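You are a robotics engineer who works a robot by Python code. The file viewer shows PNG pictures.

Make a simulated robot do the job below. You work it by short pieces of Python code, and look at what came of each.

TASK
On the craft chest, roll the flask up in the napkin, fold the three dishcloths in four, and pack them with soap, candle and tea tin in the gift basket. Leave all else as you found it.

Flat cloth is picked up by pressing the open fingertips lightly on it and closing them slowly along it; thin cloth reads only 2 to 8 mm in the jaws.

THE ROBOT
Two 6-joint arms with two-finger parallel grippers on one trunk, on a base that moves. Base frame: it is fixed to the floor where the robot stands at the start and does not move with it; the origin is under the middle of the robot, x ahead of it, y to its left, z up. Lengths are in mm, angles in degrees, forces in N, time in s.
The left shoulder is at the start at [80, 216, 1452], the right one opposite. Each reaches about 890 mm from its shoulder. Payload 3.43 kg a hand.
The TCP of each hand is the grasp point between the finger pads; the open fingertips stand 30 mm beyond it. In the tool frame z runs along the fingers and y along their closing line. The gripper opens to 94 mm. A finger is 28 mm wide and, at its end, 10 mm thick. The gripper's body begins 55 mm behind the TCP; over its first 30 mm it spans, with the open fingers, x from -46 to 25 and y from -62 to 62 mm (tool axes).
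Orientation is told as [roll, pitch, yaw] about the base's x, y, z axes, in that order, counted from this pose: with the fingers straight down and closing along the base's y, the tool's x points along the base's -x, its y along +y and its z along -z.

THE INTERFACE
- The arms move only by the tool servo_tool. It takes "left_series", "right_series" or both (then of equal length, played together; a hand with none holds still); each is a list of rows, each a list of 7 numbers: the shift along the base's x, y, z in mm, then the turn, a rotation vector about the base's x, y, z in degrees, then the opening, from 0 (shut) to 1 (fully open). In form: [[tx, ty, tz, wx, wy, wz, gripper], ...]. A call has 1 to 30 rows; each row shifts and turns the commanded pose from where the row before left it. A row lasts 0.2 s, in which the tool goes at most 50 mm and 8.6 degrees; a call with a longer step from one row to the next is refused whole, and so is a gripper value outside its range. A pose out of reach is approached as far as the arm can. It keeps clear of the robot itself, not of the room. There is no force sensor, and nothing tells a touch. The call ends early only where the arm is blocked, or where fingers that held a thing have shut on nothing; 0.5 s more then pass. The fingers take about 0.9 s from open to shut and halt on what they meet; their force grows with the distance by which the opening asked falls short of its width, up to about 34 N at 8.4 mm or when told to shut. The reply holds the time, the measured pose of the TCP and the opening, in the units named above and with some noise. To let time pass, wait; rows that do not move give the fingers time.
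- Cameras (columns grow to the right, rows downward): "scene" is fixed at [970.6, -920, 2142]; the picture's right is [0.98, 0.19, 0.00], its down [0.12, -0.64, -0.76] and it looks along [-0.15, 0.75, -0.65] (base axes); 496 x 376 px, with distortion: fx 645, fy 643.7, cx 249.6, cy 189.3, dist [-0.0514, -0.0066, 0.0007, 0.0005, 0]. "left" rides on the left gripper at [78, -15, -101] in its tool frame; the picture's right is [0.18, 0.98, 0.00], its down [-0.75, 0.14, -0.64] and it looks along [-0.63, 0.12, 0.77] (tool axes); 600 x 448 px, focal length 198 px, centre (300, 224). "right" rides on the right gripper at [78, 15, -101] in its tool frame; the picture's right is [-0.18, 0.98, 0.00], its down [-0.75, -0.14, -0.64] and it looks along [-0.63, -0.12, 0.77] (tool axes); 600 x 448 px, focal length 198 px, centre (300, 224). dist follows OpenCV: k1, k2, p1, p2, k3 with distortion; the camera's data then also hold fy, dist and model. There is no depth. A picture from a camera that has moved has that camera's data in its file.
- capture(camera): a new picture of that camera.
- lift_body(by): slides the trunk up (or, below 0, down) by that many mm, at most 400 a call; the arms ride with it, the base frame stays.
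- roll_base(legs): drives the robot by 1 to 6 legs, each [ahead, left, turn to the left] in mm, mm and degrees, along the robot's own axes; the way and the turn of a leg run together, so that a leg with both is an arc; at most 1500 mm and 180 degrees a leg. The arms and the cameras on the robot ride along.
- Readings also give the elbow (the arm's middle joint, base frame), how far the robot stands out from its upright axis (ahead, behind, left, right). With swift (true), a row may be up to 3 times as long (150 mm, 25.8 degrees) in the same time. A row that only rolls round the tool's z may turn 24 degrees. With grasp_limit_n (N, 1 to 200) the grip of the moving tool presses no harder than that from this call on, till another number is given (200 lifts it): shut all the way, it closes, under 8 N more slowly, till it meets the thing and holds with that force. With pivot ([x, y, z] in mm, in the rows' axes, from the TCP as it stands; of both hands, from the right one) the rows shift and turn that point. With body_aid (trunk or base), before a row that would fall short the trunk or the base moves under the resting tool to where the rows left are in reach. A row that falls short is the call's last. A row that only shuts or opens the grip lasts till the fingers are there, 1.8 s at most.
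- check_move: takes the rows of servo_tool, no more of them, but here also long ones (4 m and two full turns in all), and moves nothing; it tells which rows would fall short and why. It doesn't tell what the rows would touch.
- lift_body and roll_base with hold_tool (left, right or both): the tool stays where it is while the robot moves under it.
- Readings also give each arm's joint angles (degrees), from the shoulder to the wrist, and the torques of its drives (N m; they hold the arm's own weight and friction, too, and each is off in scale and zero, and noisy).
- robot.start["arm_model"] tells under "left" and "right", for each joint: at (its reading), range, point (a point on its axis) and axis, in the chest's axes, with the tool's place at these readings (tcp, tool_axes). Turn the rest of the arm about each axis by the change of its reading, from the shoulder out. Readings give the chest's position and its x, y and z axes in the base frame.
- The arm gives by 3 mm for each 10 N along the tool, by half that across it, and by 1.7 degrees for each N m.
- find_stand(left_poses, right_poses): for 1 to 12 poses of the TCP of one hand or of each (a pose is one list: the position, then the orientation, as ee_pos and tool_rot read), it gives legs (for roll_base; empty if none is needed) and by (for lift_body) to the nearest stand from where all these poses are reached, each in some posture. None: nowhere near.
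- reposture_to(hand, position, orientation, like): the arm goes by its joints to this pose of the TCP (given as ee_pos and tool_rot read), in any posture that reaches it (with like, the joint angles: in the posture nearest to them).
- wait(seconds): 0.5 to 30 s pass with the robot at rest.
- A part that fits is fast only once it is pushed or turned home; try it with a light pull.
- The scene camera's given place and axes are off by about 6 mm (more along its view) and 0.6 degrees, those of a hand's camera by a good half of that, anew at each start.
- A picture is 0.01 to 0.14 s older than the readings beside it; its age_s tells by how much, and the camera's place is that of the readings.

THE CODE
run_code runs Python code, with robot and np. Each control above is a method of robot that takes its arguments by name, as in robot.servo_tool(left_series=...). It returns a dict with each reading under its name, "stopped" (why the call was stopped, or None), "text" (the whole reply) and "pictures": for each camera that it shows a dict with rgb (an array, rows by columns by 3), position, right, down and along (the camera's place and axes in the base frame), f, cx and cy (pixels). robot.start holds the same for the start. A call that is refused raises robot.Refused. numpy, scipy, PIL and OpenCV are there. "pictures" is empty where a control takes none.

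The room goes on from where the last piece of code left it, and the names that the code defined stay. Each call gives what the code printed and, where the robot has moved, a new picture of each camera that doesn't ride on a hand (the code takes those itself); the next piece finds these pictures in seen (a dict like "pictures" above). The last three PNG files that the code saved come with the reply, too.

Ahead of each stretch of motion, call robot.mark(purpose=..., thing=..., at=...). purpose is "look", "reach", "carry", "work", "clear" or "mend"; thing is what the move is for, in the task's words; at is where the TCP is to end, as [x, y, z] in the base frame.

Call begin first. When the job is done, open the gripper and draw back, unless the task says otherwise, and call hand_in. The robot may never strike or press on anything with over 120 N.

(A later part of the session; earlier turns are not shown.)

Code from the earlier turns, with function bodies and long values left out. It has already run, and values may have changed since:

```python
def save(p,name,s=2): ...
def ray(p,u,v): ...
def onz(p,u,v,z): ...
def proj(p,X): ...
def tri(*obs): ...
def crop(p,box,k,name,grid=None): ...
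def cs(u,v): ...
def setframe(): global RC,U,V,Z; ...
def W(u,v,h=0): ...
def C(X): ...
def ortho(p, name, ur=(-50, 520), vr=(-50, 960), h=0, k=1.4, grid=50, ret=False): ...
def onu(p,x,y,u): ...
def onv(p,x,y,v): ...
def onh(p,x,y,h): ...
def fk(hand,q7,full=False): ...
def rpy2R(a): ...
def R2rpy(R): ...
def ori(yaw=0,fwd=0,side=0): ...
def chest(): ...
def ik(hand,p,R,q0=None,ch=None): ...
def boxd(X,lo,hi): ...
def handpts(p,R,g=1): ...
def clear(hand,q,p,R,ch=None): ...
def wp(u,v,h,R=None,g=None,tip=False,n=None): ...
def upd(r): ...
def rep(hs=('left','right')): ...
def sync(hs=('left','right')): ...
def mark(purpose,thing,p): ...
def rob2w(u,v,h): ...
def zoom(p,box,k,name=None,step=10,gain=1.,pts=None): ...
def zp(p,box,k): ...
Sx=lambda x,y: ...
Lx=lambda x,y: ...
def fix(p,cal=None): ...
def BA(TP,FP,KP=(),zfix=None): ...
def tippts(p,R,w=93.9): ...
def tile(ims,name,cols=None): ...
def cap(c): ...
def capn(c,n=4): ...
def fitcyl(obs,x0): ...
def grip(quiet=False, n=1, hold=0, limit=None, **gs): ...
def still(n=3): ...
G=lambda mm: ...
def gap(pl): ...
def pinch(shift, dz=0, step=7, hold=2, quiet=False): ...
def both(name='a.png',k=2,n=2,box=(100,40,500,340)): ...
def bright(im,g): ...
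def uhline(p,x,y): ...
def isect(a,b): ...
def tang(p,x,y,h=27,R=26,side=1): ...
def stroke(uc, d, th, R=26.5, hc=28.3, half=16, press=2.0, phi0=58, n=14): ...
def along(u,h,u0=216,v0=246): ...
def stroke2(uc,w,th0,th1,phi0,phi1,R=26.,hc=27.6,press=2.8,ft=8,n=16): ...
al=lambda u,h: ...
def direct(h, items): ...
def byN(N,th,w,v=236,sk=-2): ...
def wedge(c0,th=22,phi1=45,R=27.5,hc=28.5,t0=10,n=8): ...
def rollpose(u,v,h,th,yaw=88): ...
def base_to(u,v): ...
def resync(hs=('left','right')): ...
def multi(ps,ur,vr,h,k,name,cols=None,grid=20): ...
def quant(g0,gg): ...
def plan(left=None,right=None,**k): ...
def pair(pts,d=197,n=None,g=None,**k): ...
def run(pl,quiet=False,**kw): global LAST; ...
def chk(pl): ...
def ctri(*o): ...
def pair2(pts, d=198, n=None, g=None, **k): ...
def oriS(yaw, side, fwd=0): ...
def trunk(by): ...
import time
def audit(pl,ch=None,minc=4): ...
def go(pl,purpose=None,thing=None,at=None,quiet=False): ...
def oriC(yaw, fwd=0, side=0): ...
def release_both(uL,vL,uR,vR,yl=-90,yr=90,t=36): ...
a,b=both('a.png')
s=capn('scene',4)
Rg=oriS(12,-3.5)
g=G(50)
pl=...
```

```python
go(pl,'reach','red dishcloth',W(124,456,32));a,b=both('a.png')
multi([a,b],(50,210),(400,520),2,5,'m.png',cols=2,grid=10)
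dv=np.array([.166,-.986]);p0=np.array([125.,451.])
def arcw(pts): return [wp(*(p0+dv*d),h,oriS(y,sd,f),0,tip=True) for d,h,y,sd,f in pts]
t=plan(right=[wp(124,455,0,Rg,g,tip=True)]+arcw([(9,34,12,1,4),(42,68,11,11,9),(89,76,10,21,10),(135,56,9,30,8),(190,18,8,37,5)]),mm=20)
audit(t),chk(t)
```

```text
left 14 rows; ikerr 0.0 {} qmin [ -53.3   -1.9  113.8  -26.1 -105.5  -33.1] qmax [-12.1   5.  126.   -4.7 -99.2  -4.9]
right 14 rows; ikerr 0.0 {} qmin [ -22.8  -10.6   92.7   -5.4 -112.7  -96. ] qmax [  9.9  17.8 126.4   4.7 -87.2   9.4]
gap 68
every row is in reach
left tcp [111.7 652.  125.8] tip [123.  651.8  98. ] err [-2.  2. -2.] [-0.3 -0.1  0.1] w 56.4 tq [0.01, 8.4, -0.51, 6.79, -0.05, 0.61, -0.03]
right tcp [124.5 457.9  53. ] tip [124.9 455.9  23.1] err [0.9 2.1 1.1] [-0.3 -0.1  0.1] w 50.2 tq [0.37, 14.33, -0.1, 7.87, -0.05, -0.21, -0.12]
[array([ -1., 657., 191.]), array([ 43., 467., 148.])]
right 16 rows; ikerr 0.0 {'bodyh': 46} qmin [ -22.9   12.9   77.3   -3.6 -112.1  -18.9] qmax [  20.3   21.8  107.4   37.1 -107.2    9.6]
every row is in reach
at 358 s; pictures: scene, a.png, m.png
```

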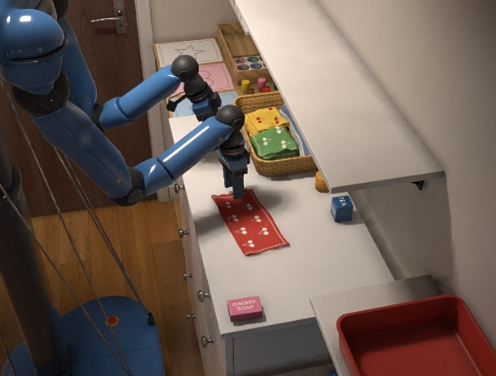

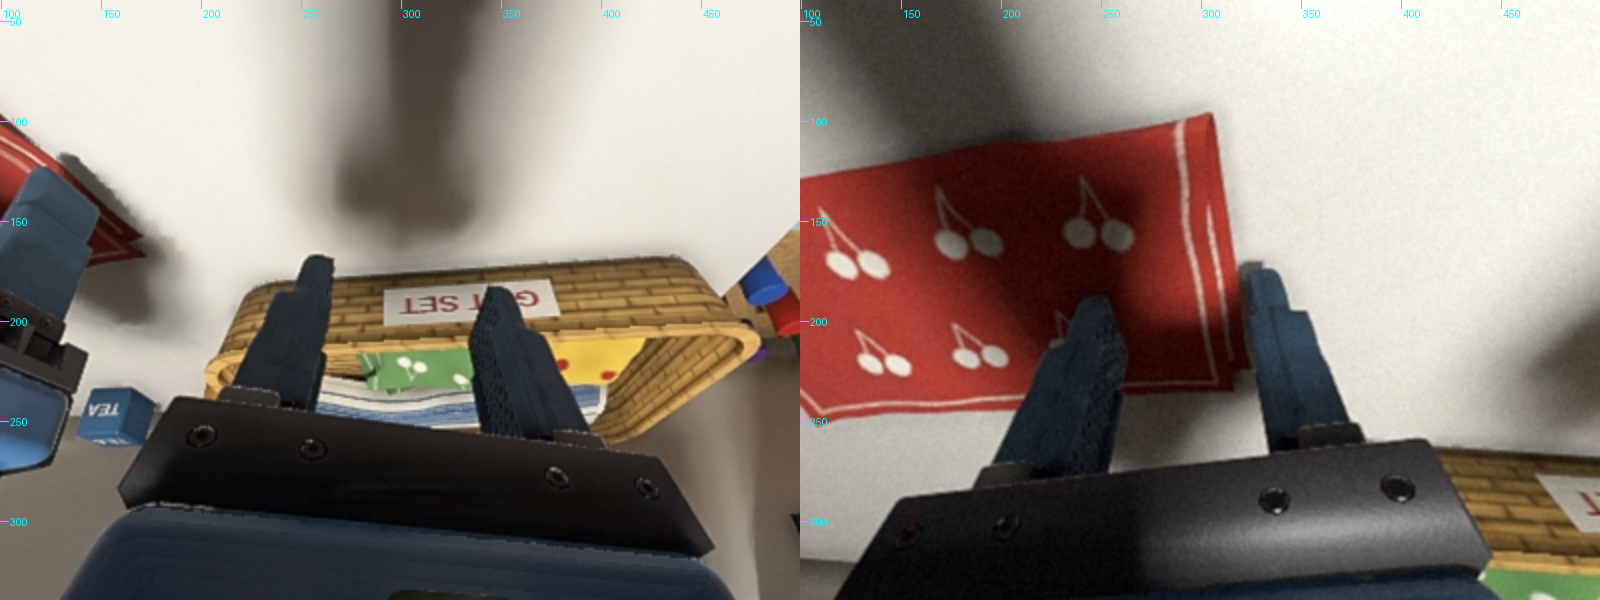

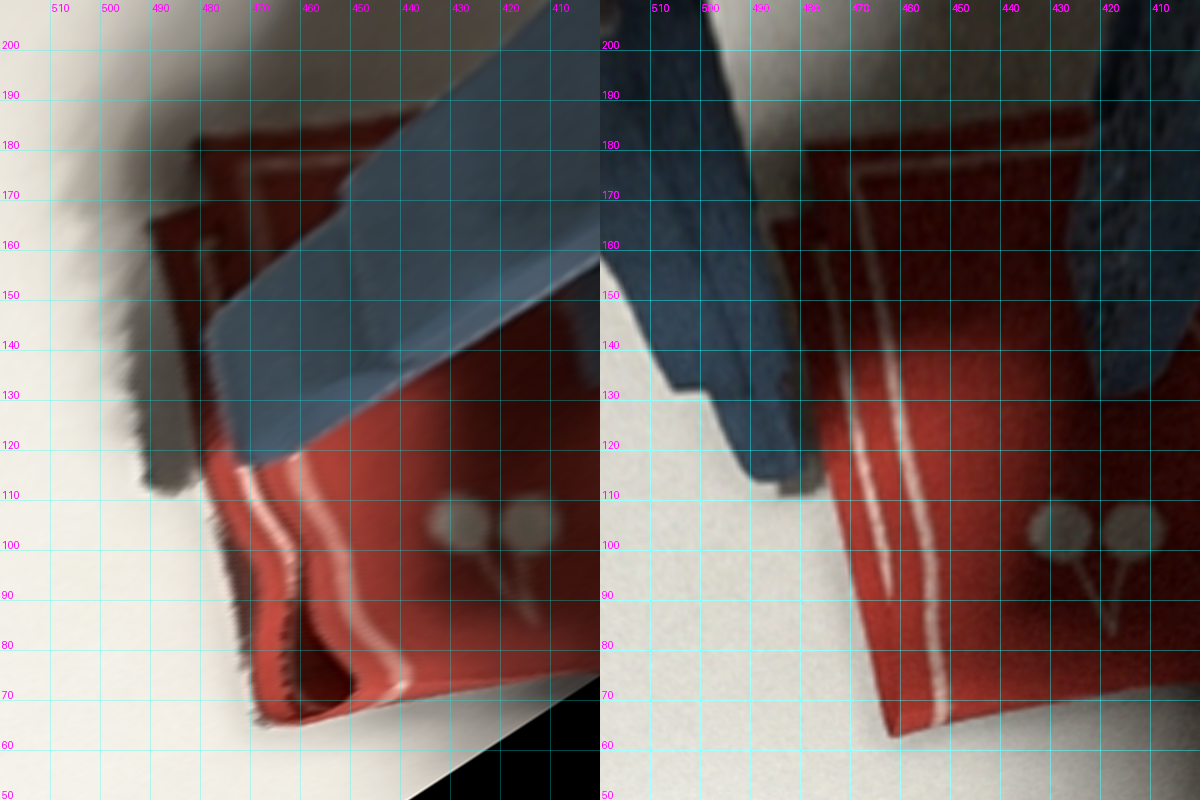

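```python
run(direct('right',[(W(124,453.5,10),Rg,g),(W(124,453.5,3),Rg,g),(W(124,453.5,0),Rg,g)]))
pinch(dict(right=-5*(V*.978-U*.208)),dz=.5,step=6)
a,b=both('a.png');s=capn('scene',4)
multi([s,b],(40,260),(190,520),2,2.4,'m.png',cols=2)
```

```text
right tcp [124.4 456.6  32.7] tip [124.6 454.9   2.7] err [0.7 1.3 2.8] [0.2 0.2 0.2] w 49.9 tq [-0.52, 13.34, -0.13, 5.4, -0.01, -0.02, -0.11]
right tcp [125.4 452.8  32.4] tip [125.7 451.    2.5] err [0.7 2.4 2. ] [-0.   0.1 -0. ] w 6.2 tq [0.44, 13.72, 0.39, 6.03, -0.27, -0.11, -0.13]
[array([-135., -894., 1194.]), array([ 44., 462., 127.])]
at 372 s; pictures: scene, a.png, m.png
```

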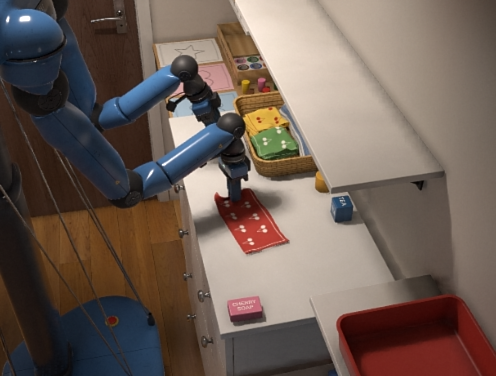

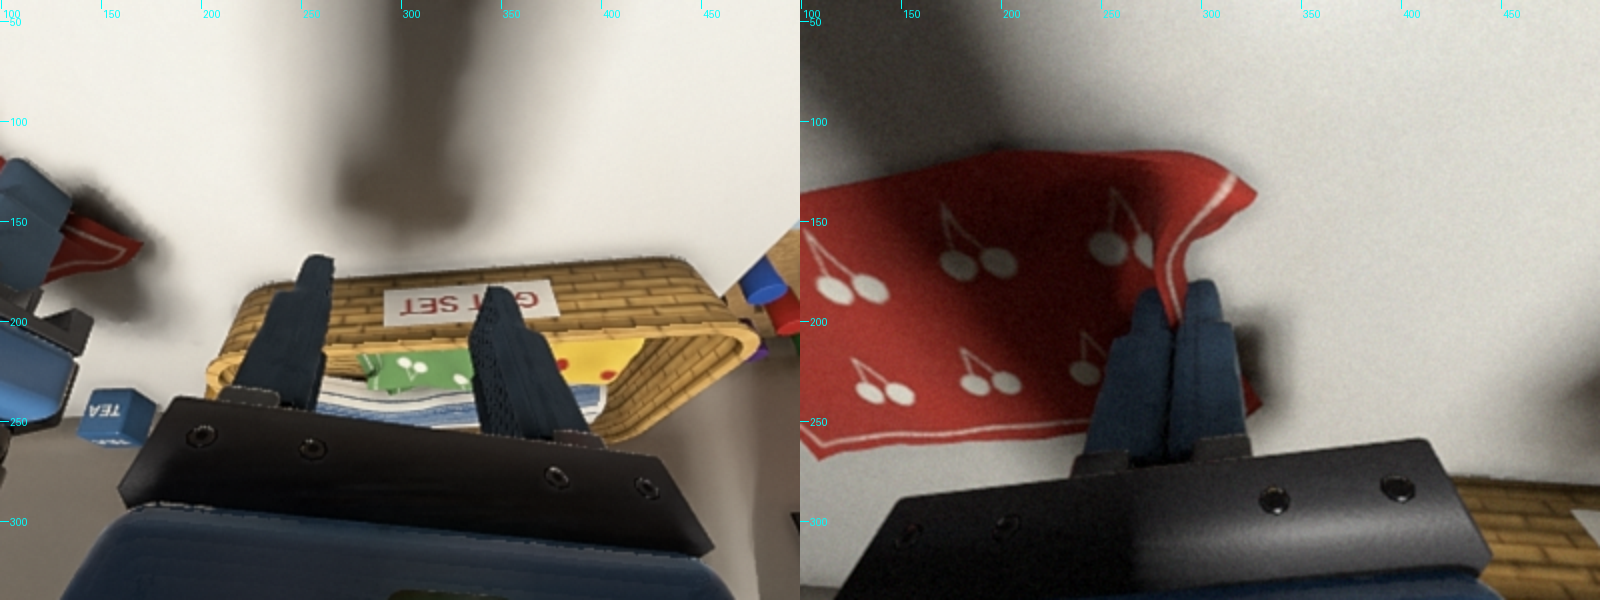

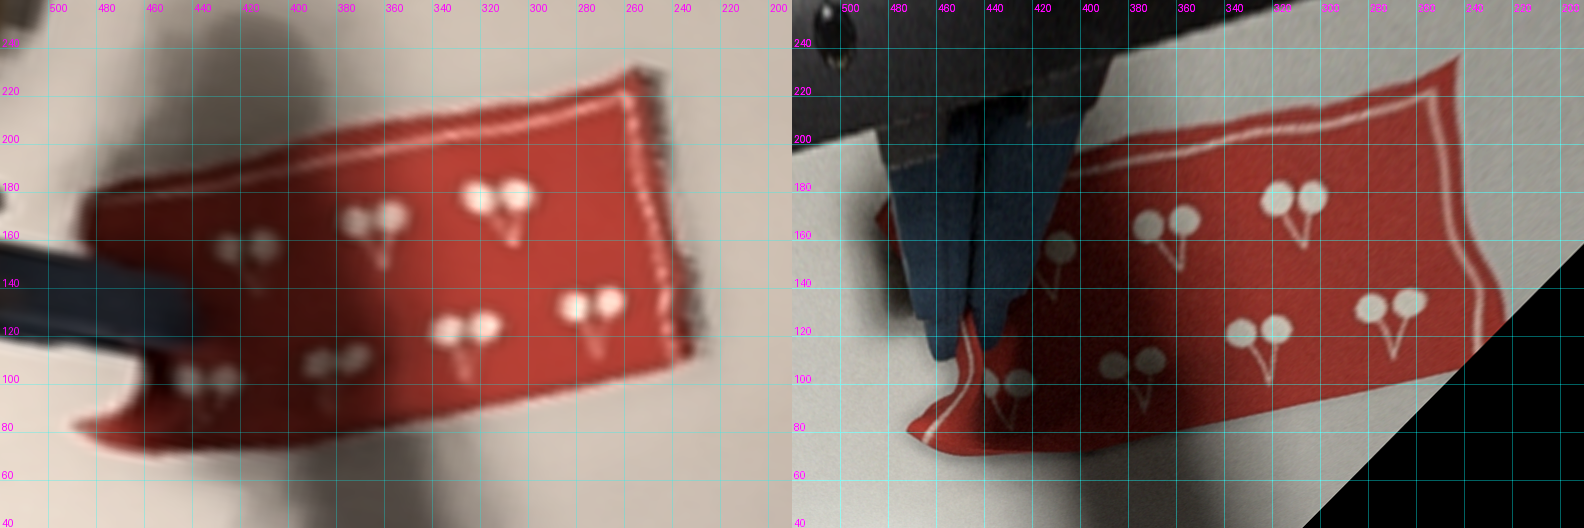

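```python
dv=np.array([.18,-.984]);p0=np.array([125.,448.6])
pl=plan(right=arcw([(9,34,12,1,4),(42,68,11.5,11,9),(89,76,11,21,9),(135,56,10,30,7),(166,36,9.5,34,6)]),mm=16)
go(pl,'work','red dishcloth',W(160,245,42))
a,b=both('a.png');s=capn('scene',4)
multi([s,a,b],(60,260),(190,420),2,2.4,'m.png',cols=3)
```

```text
right 16 rows; ikerr 0.0 {'bodyh': 69} qmin [ -21.5   13.1   84.4   -2.8 -113.1  -15.3] qmax [  17.    20.1  106.9   35.7 -108.2    8.5]
every row is in reach
right tcp [155.4 270.   62.1] tip [155.5 286.9  37.3] err [0.6 1.8 1.4] [-0.2  0.1  0.1] w 5.3 tq [-0.79, 14.51, 0.43, 7.52, 0.55, -0.21, -0.03]
[array([-135., -894., 1194.]), array([ -1., 657., 190.]), array([ 75., 222., 145.])]
at 376 s; pictures: scene, a.png, m.png
```

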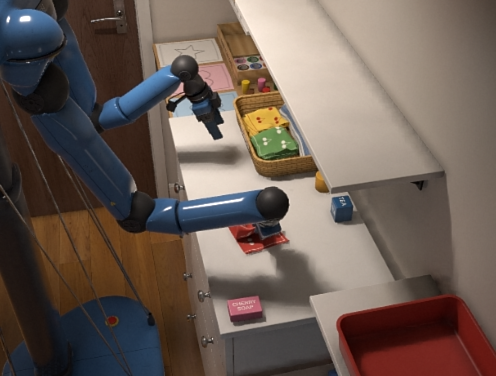

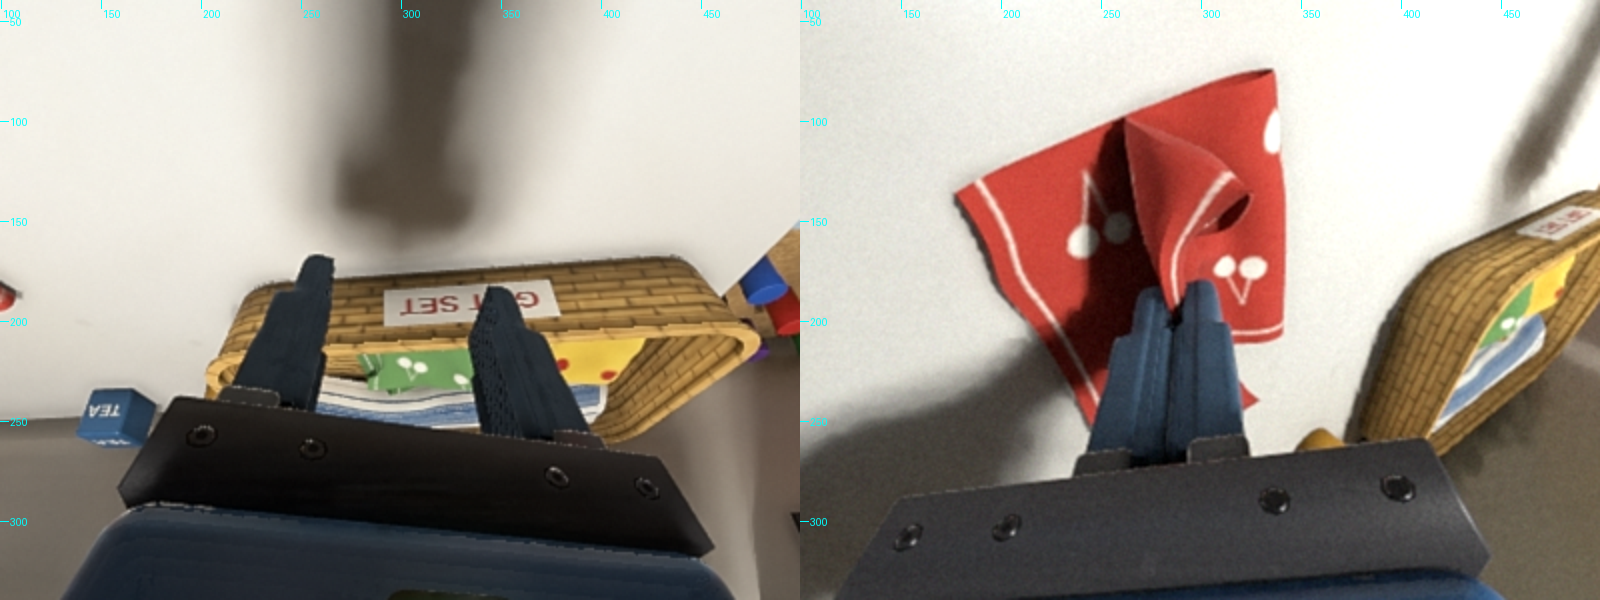

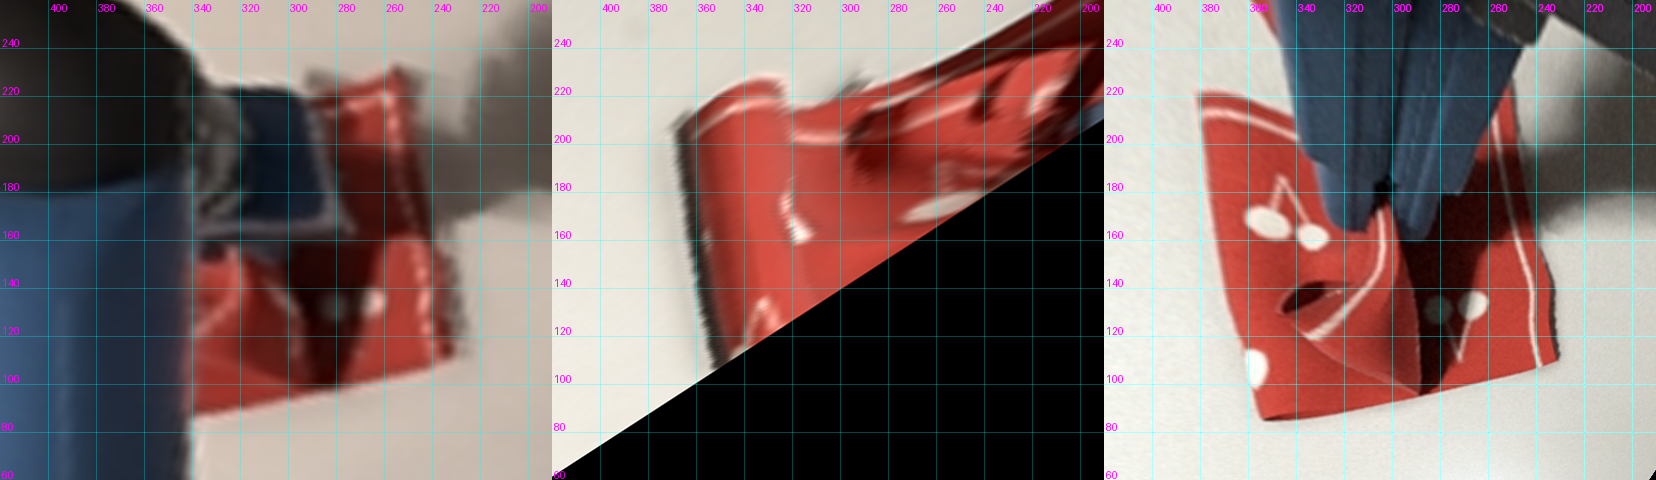

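```python
go(plan(right=arcw([(180,27,9,36,5),(192,18,9,37,5)]),mm=10))
Rq=oriS(9,37,5);g=G(24)
def P_(d,h): return W(*(p0+dv*d),h)
mark('clear','red dishcloth',W(170,170,75))
run(direct('right',[(P_(195,16),Rq,0),(P_(194,20),Rq,g),(P_(193,21),Rq,g),(P_(193,21),Rq,g)]))
a,b=both('a.png');zoom(b,(190,70,400,270),5,'b.png',gain=1.5)
```

```text
right 5 rows; ikerr 0.0 {'bodyh': 46} qmin [  17.5   20.4   75.5   35.9 -111.3  -20.3] qmax [  20.5   23.    83.4   36.8 -110.   -15.8]
every row is in reach
right tcp [161.  243.   43.1] tip [160.6 261.2  19.3] err [1.  1.5 1.2] [ 0.  -0.1  0.2] w 5.3 tq [-0.06, 15.93, 0.33, 6.9, 0.68, -0.31, -0.03]
right tcp [160.3 242.   45.6] tip [159.9 260.1  21.7] err [0.2 1.5 0.7] [-0.1 -0.2  0.2] w 24.2 tq [-0.33, 16.29, -0.28, 6.82, 0.71, -0.28, -0.08]
at 378 s; pictures: scene, a.png, b.png
```

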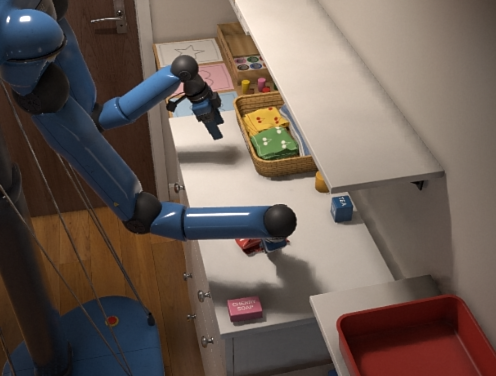

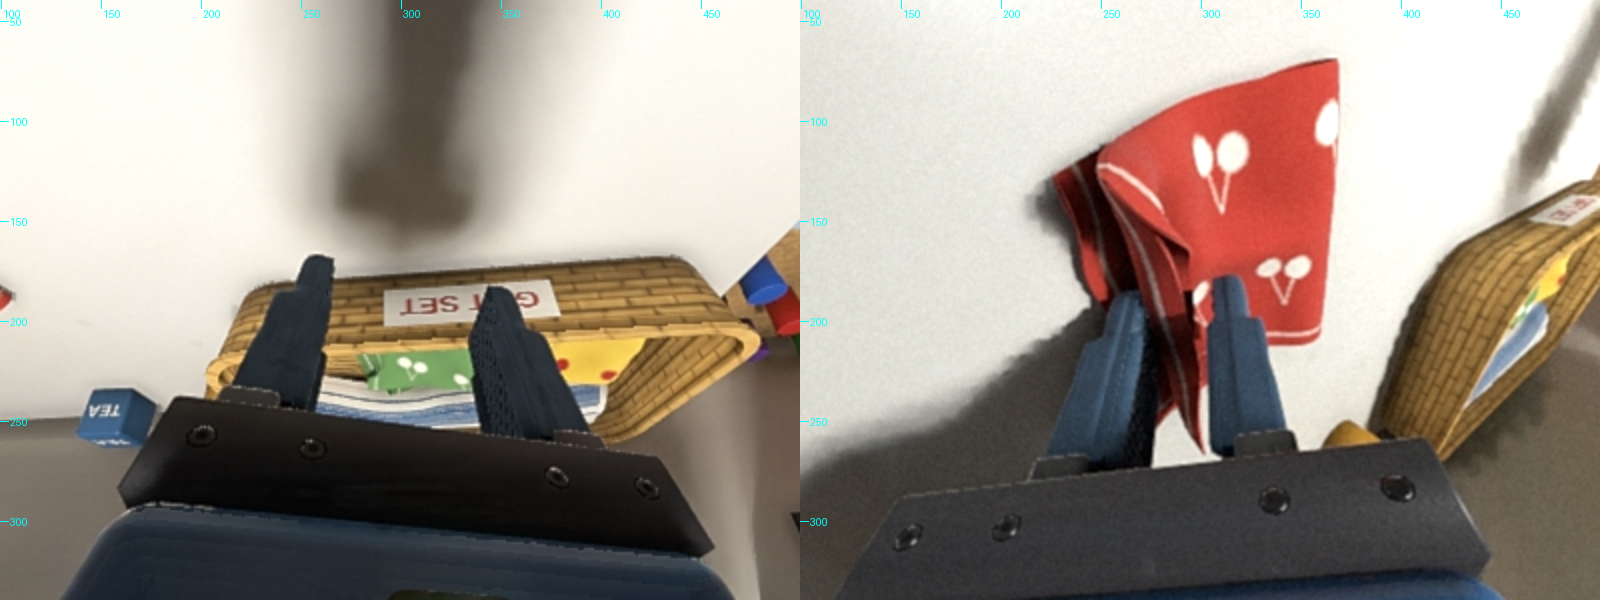

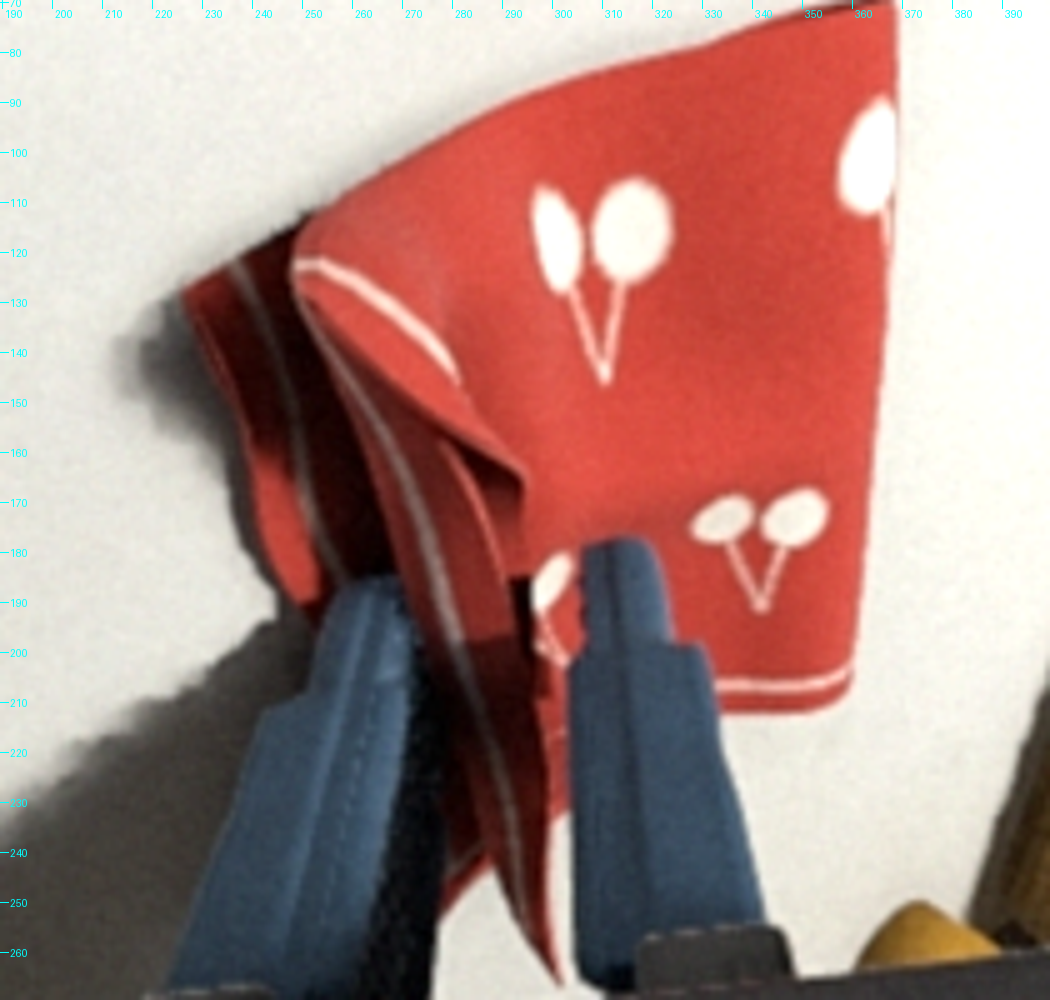

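```python
pl=direct('right',[(P_(202,21),Rq,g),(P_(212,20),Rq,g),(P_(222,18),Rq,g),(P_(232,16),oriS(9,35,5),g),(P_(242,15),oriS(9,33,5),g),(P_(252,16),oriS(9,33,5),g),(P_(262,26),oriS(9,31,5),g),(P_(268,48),oriS(10,27,6),g)])
go(pl)
a,b=both('a.png');zoom(b,(230,50,440,250),5,'b.png',gain=1.5);s=capn('scene',4)
multi([s,a,b],(60,260),(190,420),2,2.4,'m.png',cols=3)
```

```text
right 8 rows; ikerr 0.0 {'shelf2': 64, 'bodyh': 46} qmin [  21.5   24.    69.4   28.  -113.6  -26.4] qmax [  25.2   28.1   77.6   36.6 -109.7  -21.1]
every row is in reach
right tcp [173.1 173.3  76.6] tip [173.6 187.3  50. ] err [0.5 2.4 2. ] [0.1 0.1 0.1] w 24.2 tq [0.85, 17.52, 0.34, 6.54, 0.42, -0.3, -0.05]
[array([-135., -894., 1194.]), array([ -1., 658., 190.]), array([ 91., 135., 163.])]
at 380 s; pictures: scene, a.png, b.png, m.png
```

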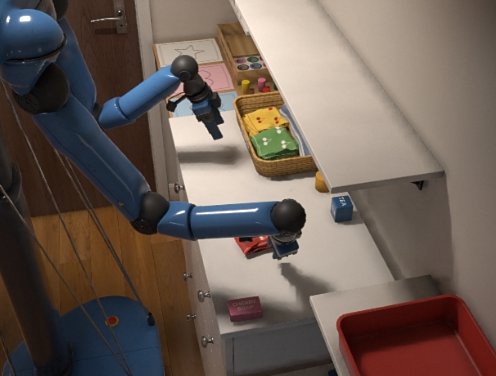

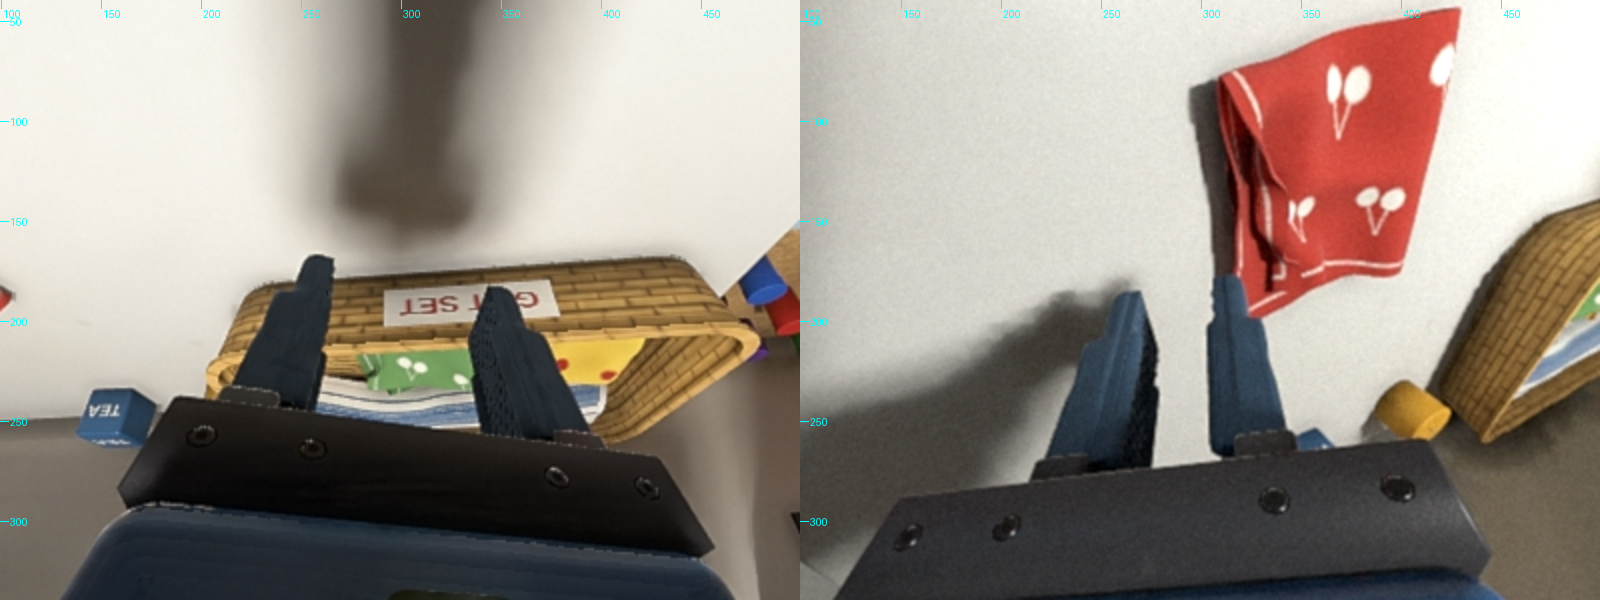

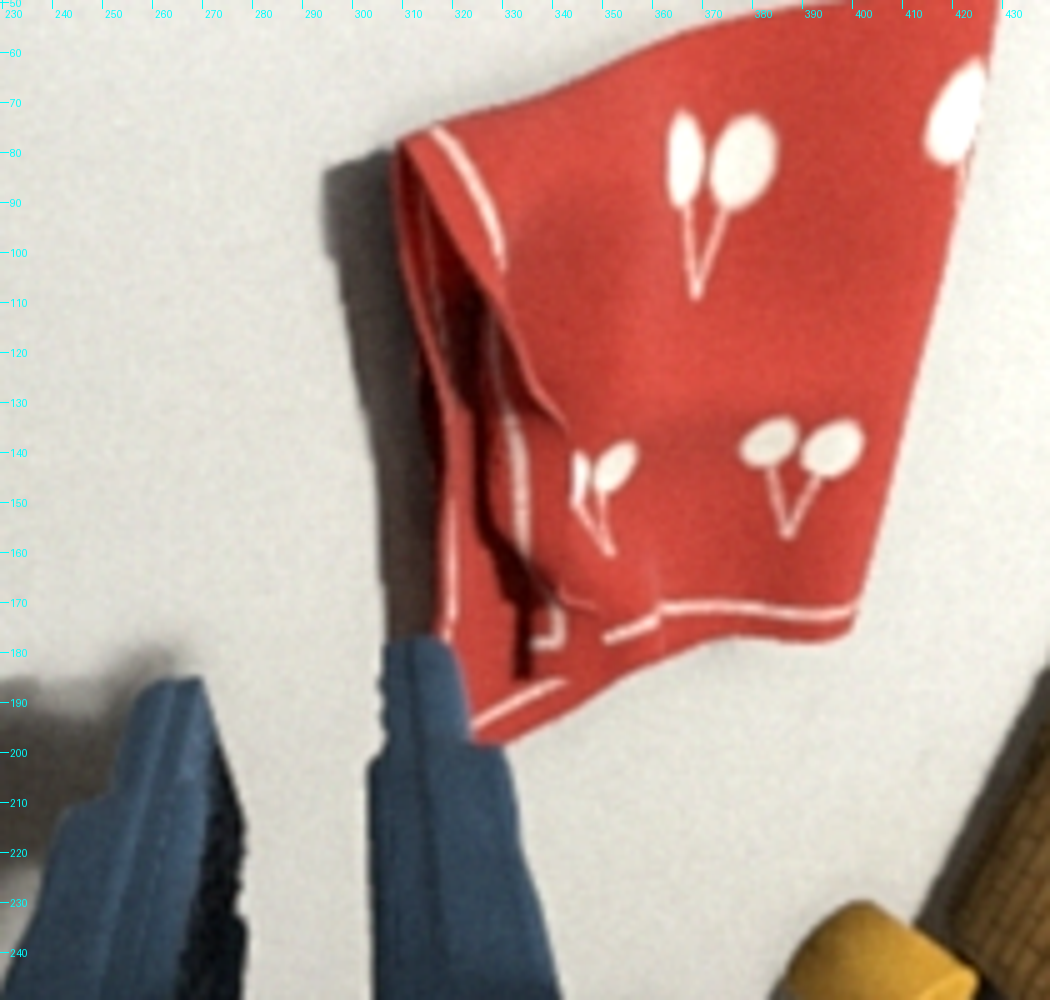

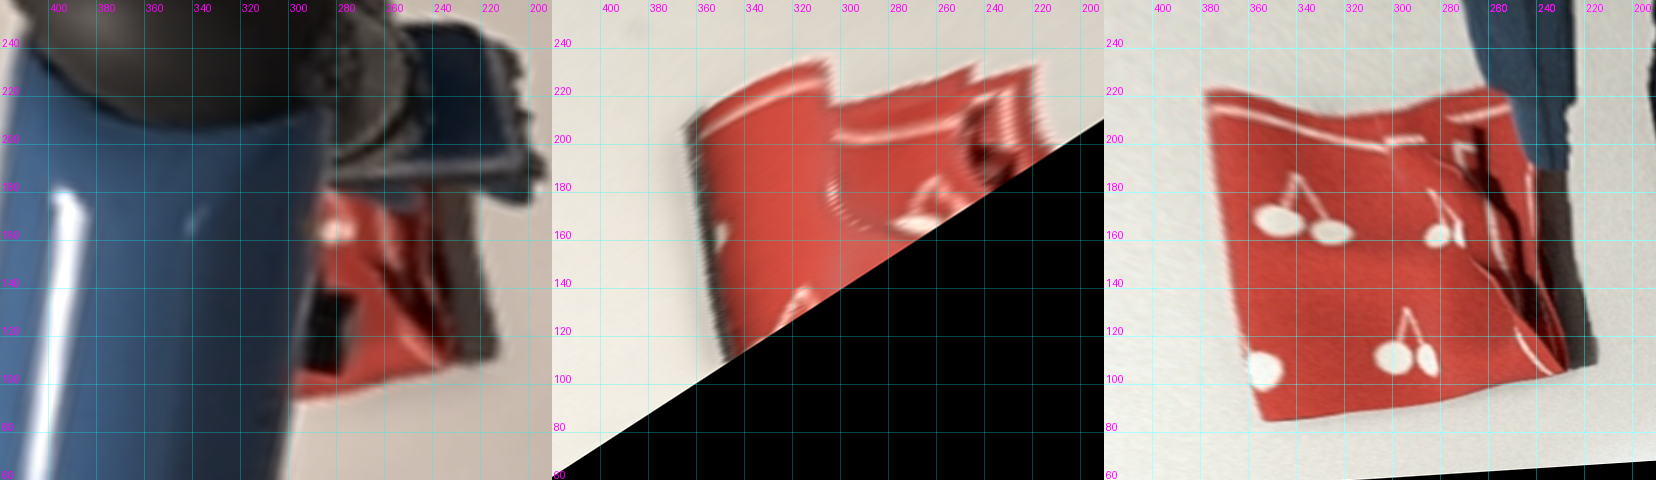

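```python
pl=plan(left=[wp(135,520,100,ori(-5,16,-2),G(56),tip=True),wp(142,390,88,oriS(5,-4,11),G(56),tip=True),wp(143,340,80,oriS(7,-5,8),G(56),tip=True)],
        right=[wp(140,150,95,oriS(5,14,18),G(66),tip=True),wp(78,60,105,ori(0,30),G(66),tip=True)],mm=28)
print(audit(pl),chk(pl))
cp,cR=chest();ch=(cp-45*Z,cR)
t=plan(left=[wp(150,330,2,oriS(7.5,-5),0,tip=True),wp(152,326,50,oriS(7,-18),0,tip=True),wp(165,350,115,oriS(5,-36,4),0,tip=True),wp(215,420,158,oriS(2,-54,9),0,tip=True),wp(280,500,160,oriS(0,-60,9),0,tip=True),wp(293,615,152,oriS(0,-60,9),0,tip=True),wp(293,645,135,oriS(0,-58,10),0,tip=True),wp(293,700,120,oriS(0,-54,14),0,tip=True),wp(293,745,98,oriS(0,-46,16),0,tip=True),wp(293,775,65,oriS(0,-36,14),0,tip=True),wp(293,785,42,oriS(0,-28,10),0,tip=True)],mm=30)
audit(t,ch)
```

```text
left 13 rows; ikerr 0.0 {} qmin [ -41.9    6.1   75.    -6.3 -109.4   -2.2] qmax [ -14.1   35.   120.9   -2.8 -101.    48.3]
right 13 rows; ikerr 0.0 {} qmin [  24.8    5.1   80.9   19.7 -114.5  -33.6] qmax [  41.5   26.3  120.    27.7 -101.1  -22.4]
gap 166
every row is in reach
True True
left 40 rows; ikerr 0.0 {'shelf': 32, 'shelf3': -3, 'bodyh': 68} qmin [ -40.3    9.9   59.9   -7.9 -112.7  -11.4] qmax [ 19.7  40.3 123.3  61.9 -90.   47.5]
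at 380 s; pictures: scene
```

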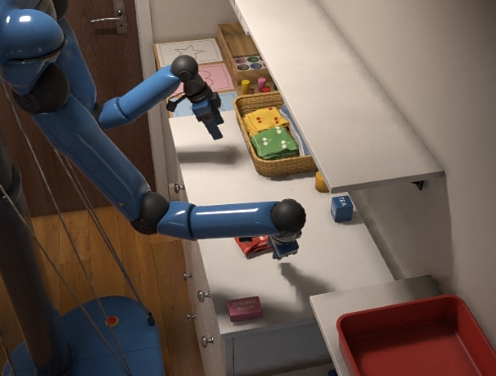

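```python
go(pl,'reach','red dishcloth',W(149,333,32));trunk(-45)
a,b=both('a.png');s=capn('scene',4)
multi([s,a],(60,260),(190,420),2,3,'m.png',cols=2,grid=10)
```

```text
left 13 rows; ikerr 0.0 {} qmin [ -41.9    6.1   75.    -6.3 -109.4   -2.2] qmax [ -14.1   35.   120.9   -2.8 -101.    48.3]
right 13 rows; ikerr 0.0 {} qmin [  24.8    5.1   80.9   19.7 -114.5  -33.6] qmax [  41.5   26.3  120.    27.7 -101.1  -22.4]
gap 166
every row is in reach
left tcp [136.7 343.6 107.9] tip [141.2 341.4  78.3] err [-1.8  1.5 -1.7] [-0.2  0.1  0.1] w 56.4 tq [0.44, 17.47, -0.62, 7.63, 0.14, 0.32, -0.01]
right tcp [ 64.2  62.  132.2] tip [ 79.1  62.  106.2] err [1.2 2.  1.2] [-0.1  0.2 -0.2] w 66.3 tq [-0.1, 10.78, 0.32, 6.8, 0.14, 0.36, -0.06]
None [177.3, 261.2, 1418.3]
left tcp [136.2 343.4  63.6] tip [140.7 341.2  34. ] err [-1.8  1.5 -1.7] [-0.3 -0.   0.1] w 56.4 tq [0.1, 17.71, -0.54, 7.18, 0.08, 0.36, 0.04]
right tcp [63.7 61.9 87.9] tip [78.6 61.8 61.9] err [1.2 2.  1.2] [-0.1  0.2 -0.2] w 66.3 tq [-0.24, 10.01, -0.25, 7.05, 0.1, 0.47, -0.06]
[array([-135., -894., 1194.]), array([ 46., 325., 155.])]
at 385 s; pictures: scene, a.png, m.png
```

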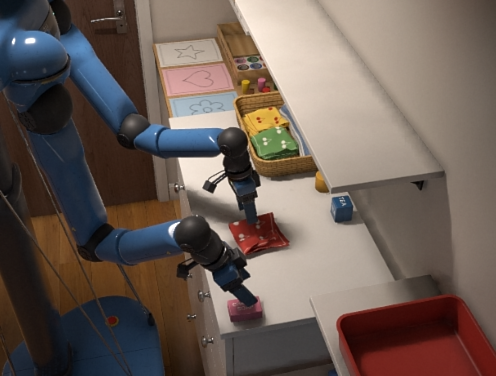

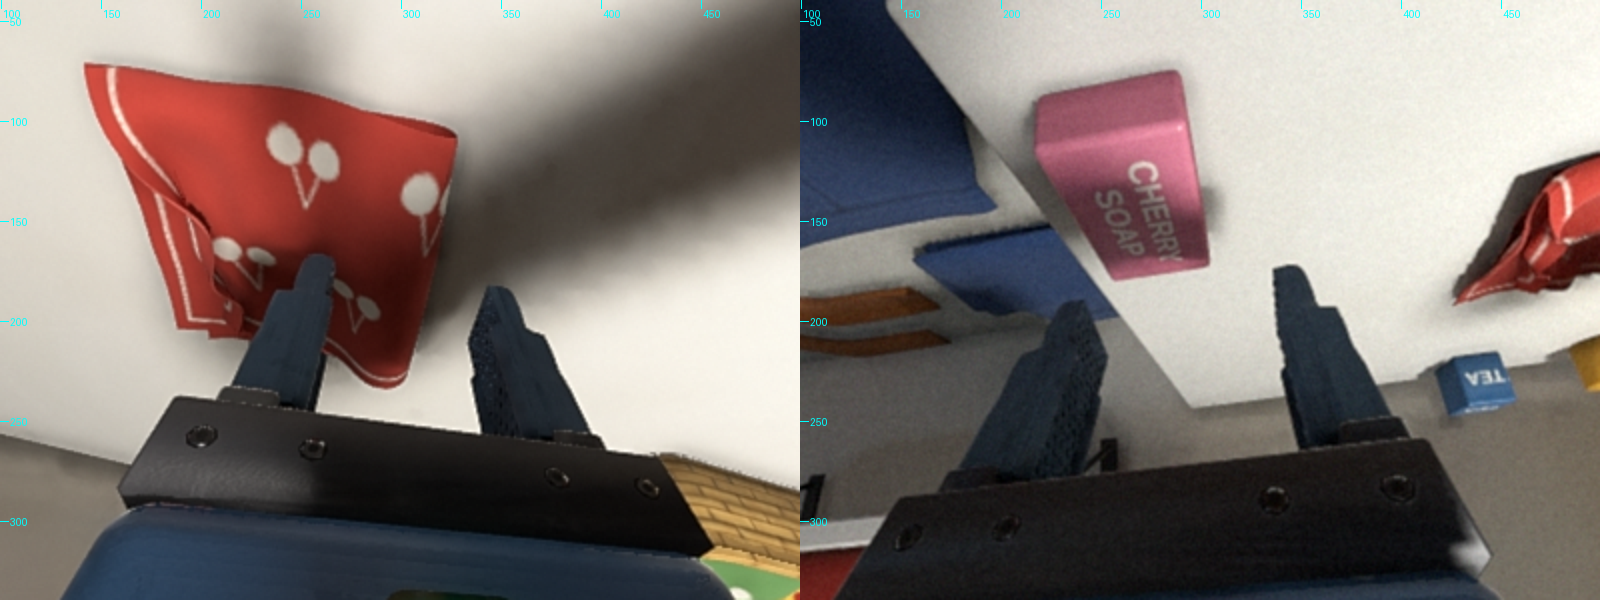

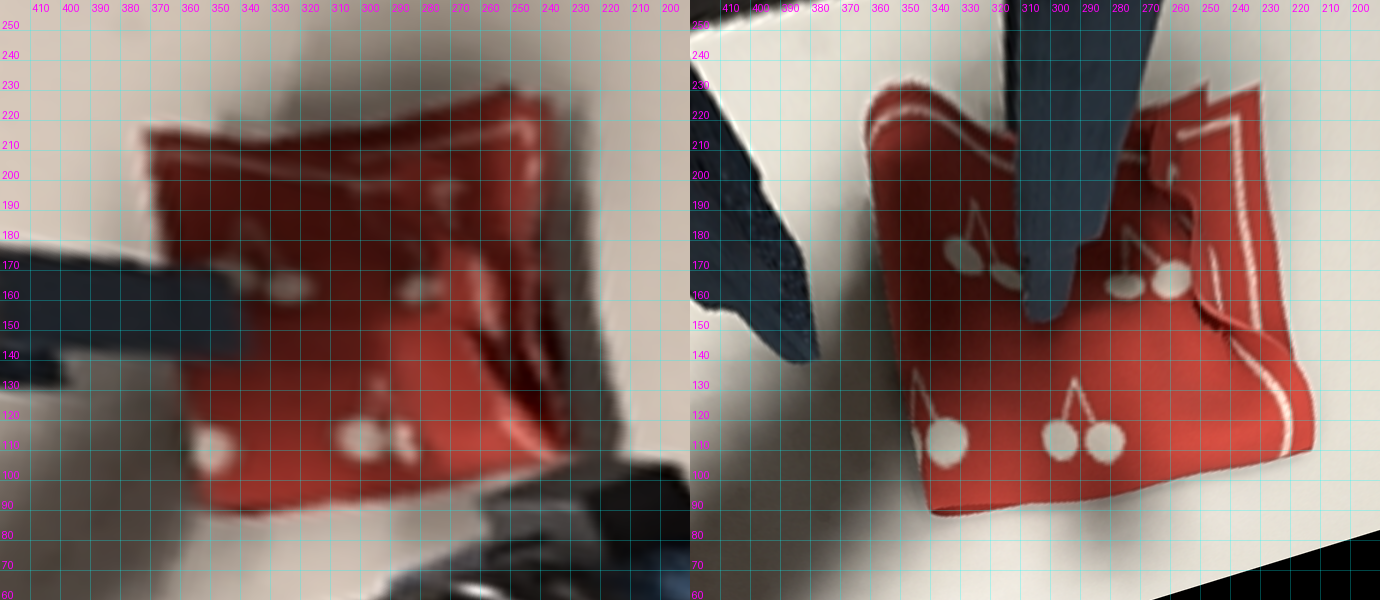

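```python
Rs=oriS(9,-5);g=G(52)
pl=plan(left=[wp(151,330,24,oriS(8.5,-5,3),g,tip=True),wp(154.5,327.5,10,Rs,g,tip=True),wp(154.5,327.5,1.8,Rs,g,tip=True)],mm=9)
go(pl,'reach','red dishcloth',W(153,332,32))
pinch(dict(left=-7*(V*.988-U*.156)),dz=.5,step=6)
a=capn('left',3);zoom(a,(130,50,380,270),4,'b.png')
```

```text
left 6 rows; ikerr 0.0 {} qmin [ -41.6   36.    57.7   -1.9 -100.7   48.6] qmax [-39.6  41.5  73.    3.3 -95.4  49.4]
every row is in reach
left tcp [151.9 331.3  33.6] tip [152.5 328.8   3.7] err [-2.2  1.2  1.9] [ 0.2 -0.3  0.2] w 52.1 tq [0.66, 15.55, -0.5, 4.94, -0.03, 0.22, 0.01]
left tcp [153.9 325.2  33.3] tip [154.3 322.4   3.4] err [-1.3  2.   1.1] [-0.3 -0.   0.3] w 10.8 tq [-0.66, 16.43, -0.5, 5.89, 0.32, 0.3, 0.02]
at 390 s; pictures: scene, b.png
```

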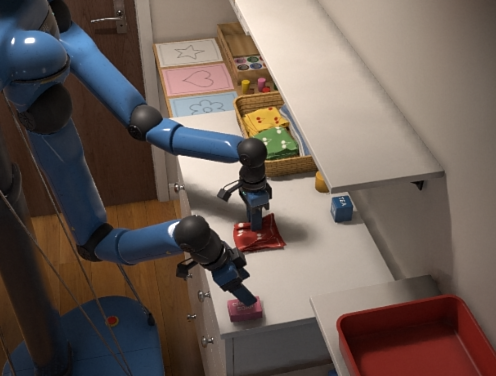

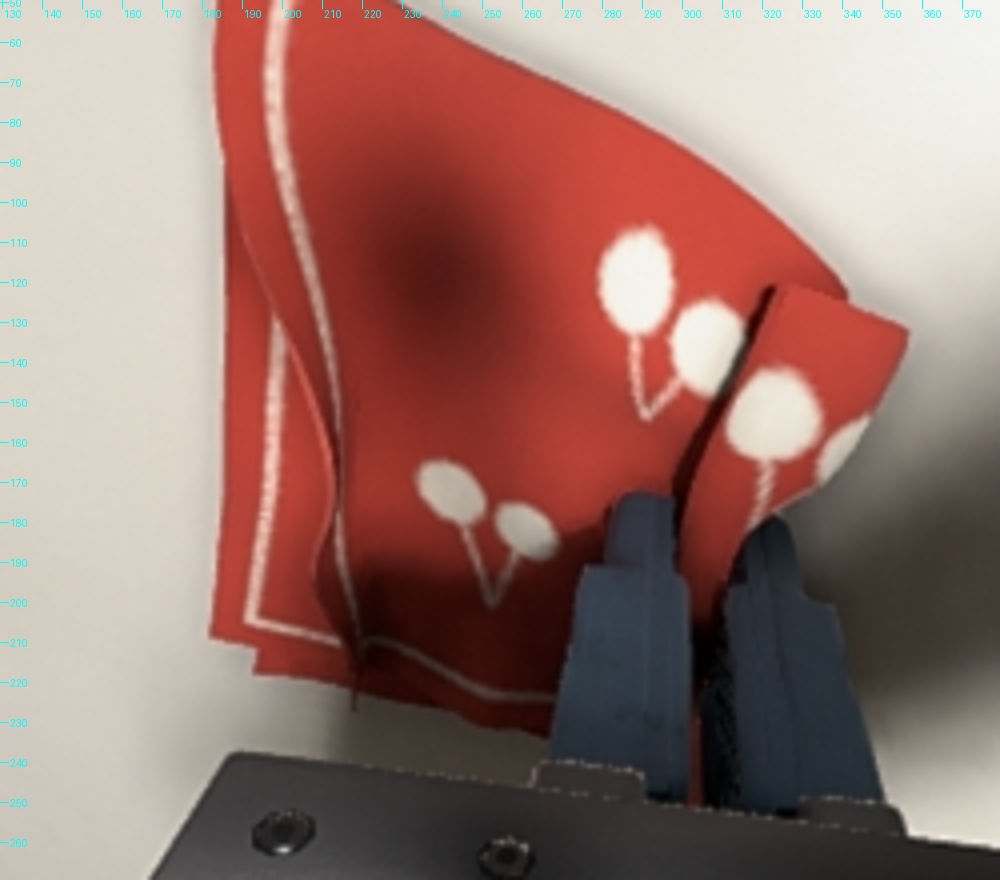

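```python
pl=plan(left=[wp(156,324,50,oriS(8,-18),0,tip=True),wp(168,350,115,oriS(5,-36,4),0,tip=True),wp(215,410,156,oriS(2,-54,9),0,tip=True),wp(270,460,160,oriS(0,-60,9),0,tip=True)],mm=22)
go(pl,'carry','red dishcloth',W(291,790,65))
time.sleep(.7)
a,b=both('a.png');s=capn('scene',4);zoom(s,(220,100,340,210),8,'s.png');zoom(a,(270,70,430,230),6,'b.png')
```

```text
left 14 rows; ikerr 0.0 {'shelf': 36} qmin [-39.3  27.5  60.5   5.4 -97.5  17.8] qmax [ -6.3  40.9  94.9  57.4 -88.5  49. ]
every row is in reach
left tcp [263.9 487.3 172.3] tip [268.  461.5 157.7] err [-2.2  1.5 -2.4] [-0.1  0.   0.5] w 10.8 tq [-0.35, 18.04, -0.48, 7.69, 0.95, 0.47, 0.09]
at 393 s; pictures: scene, a.png, s.png, b.png
```

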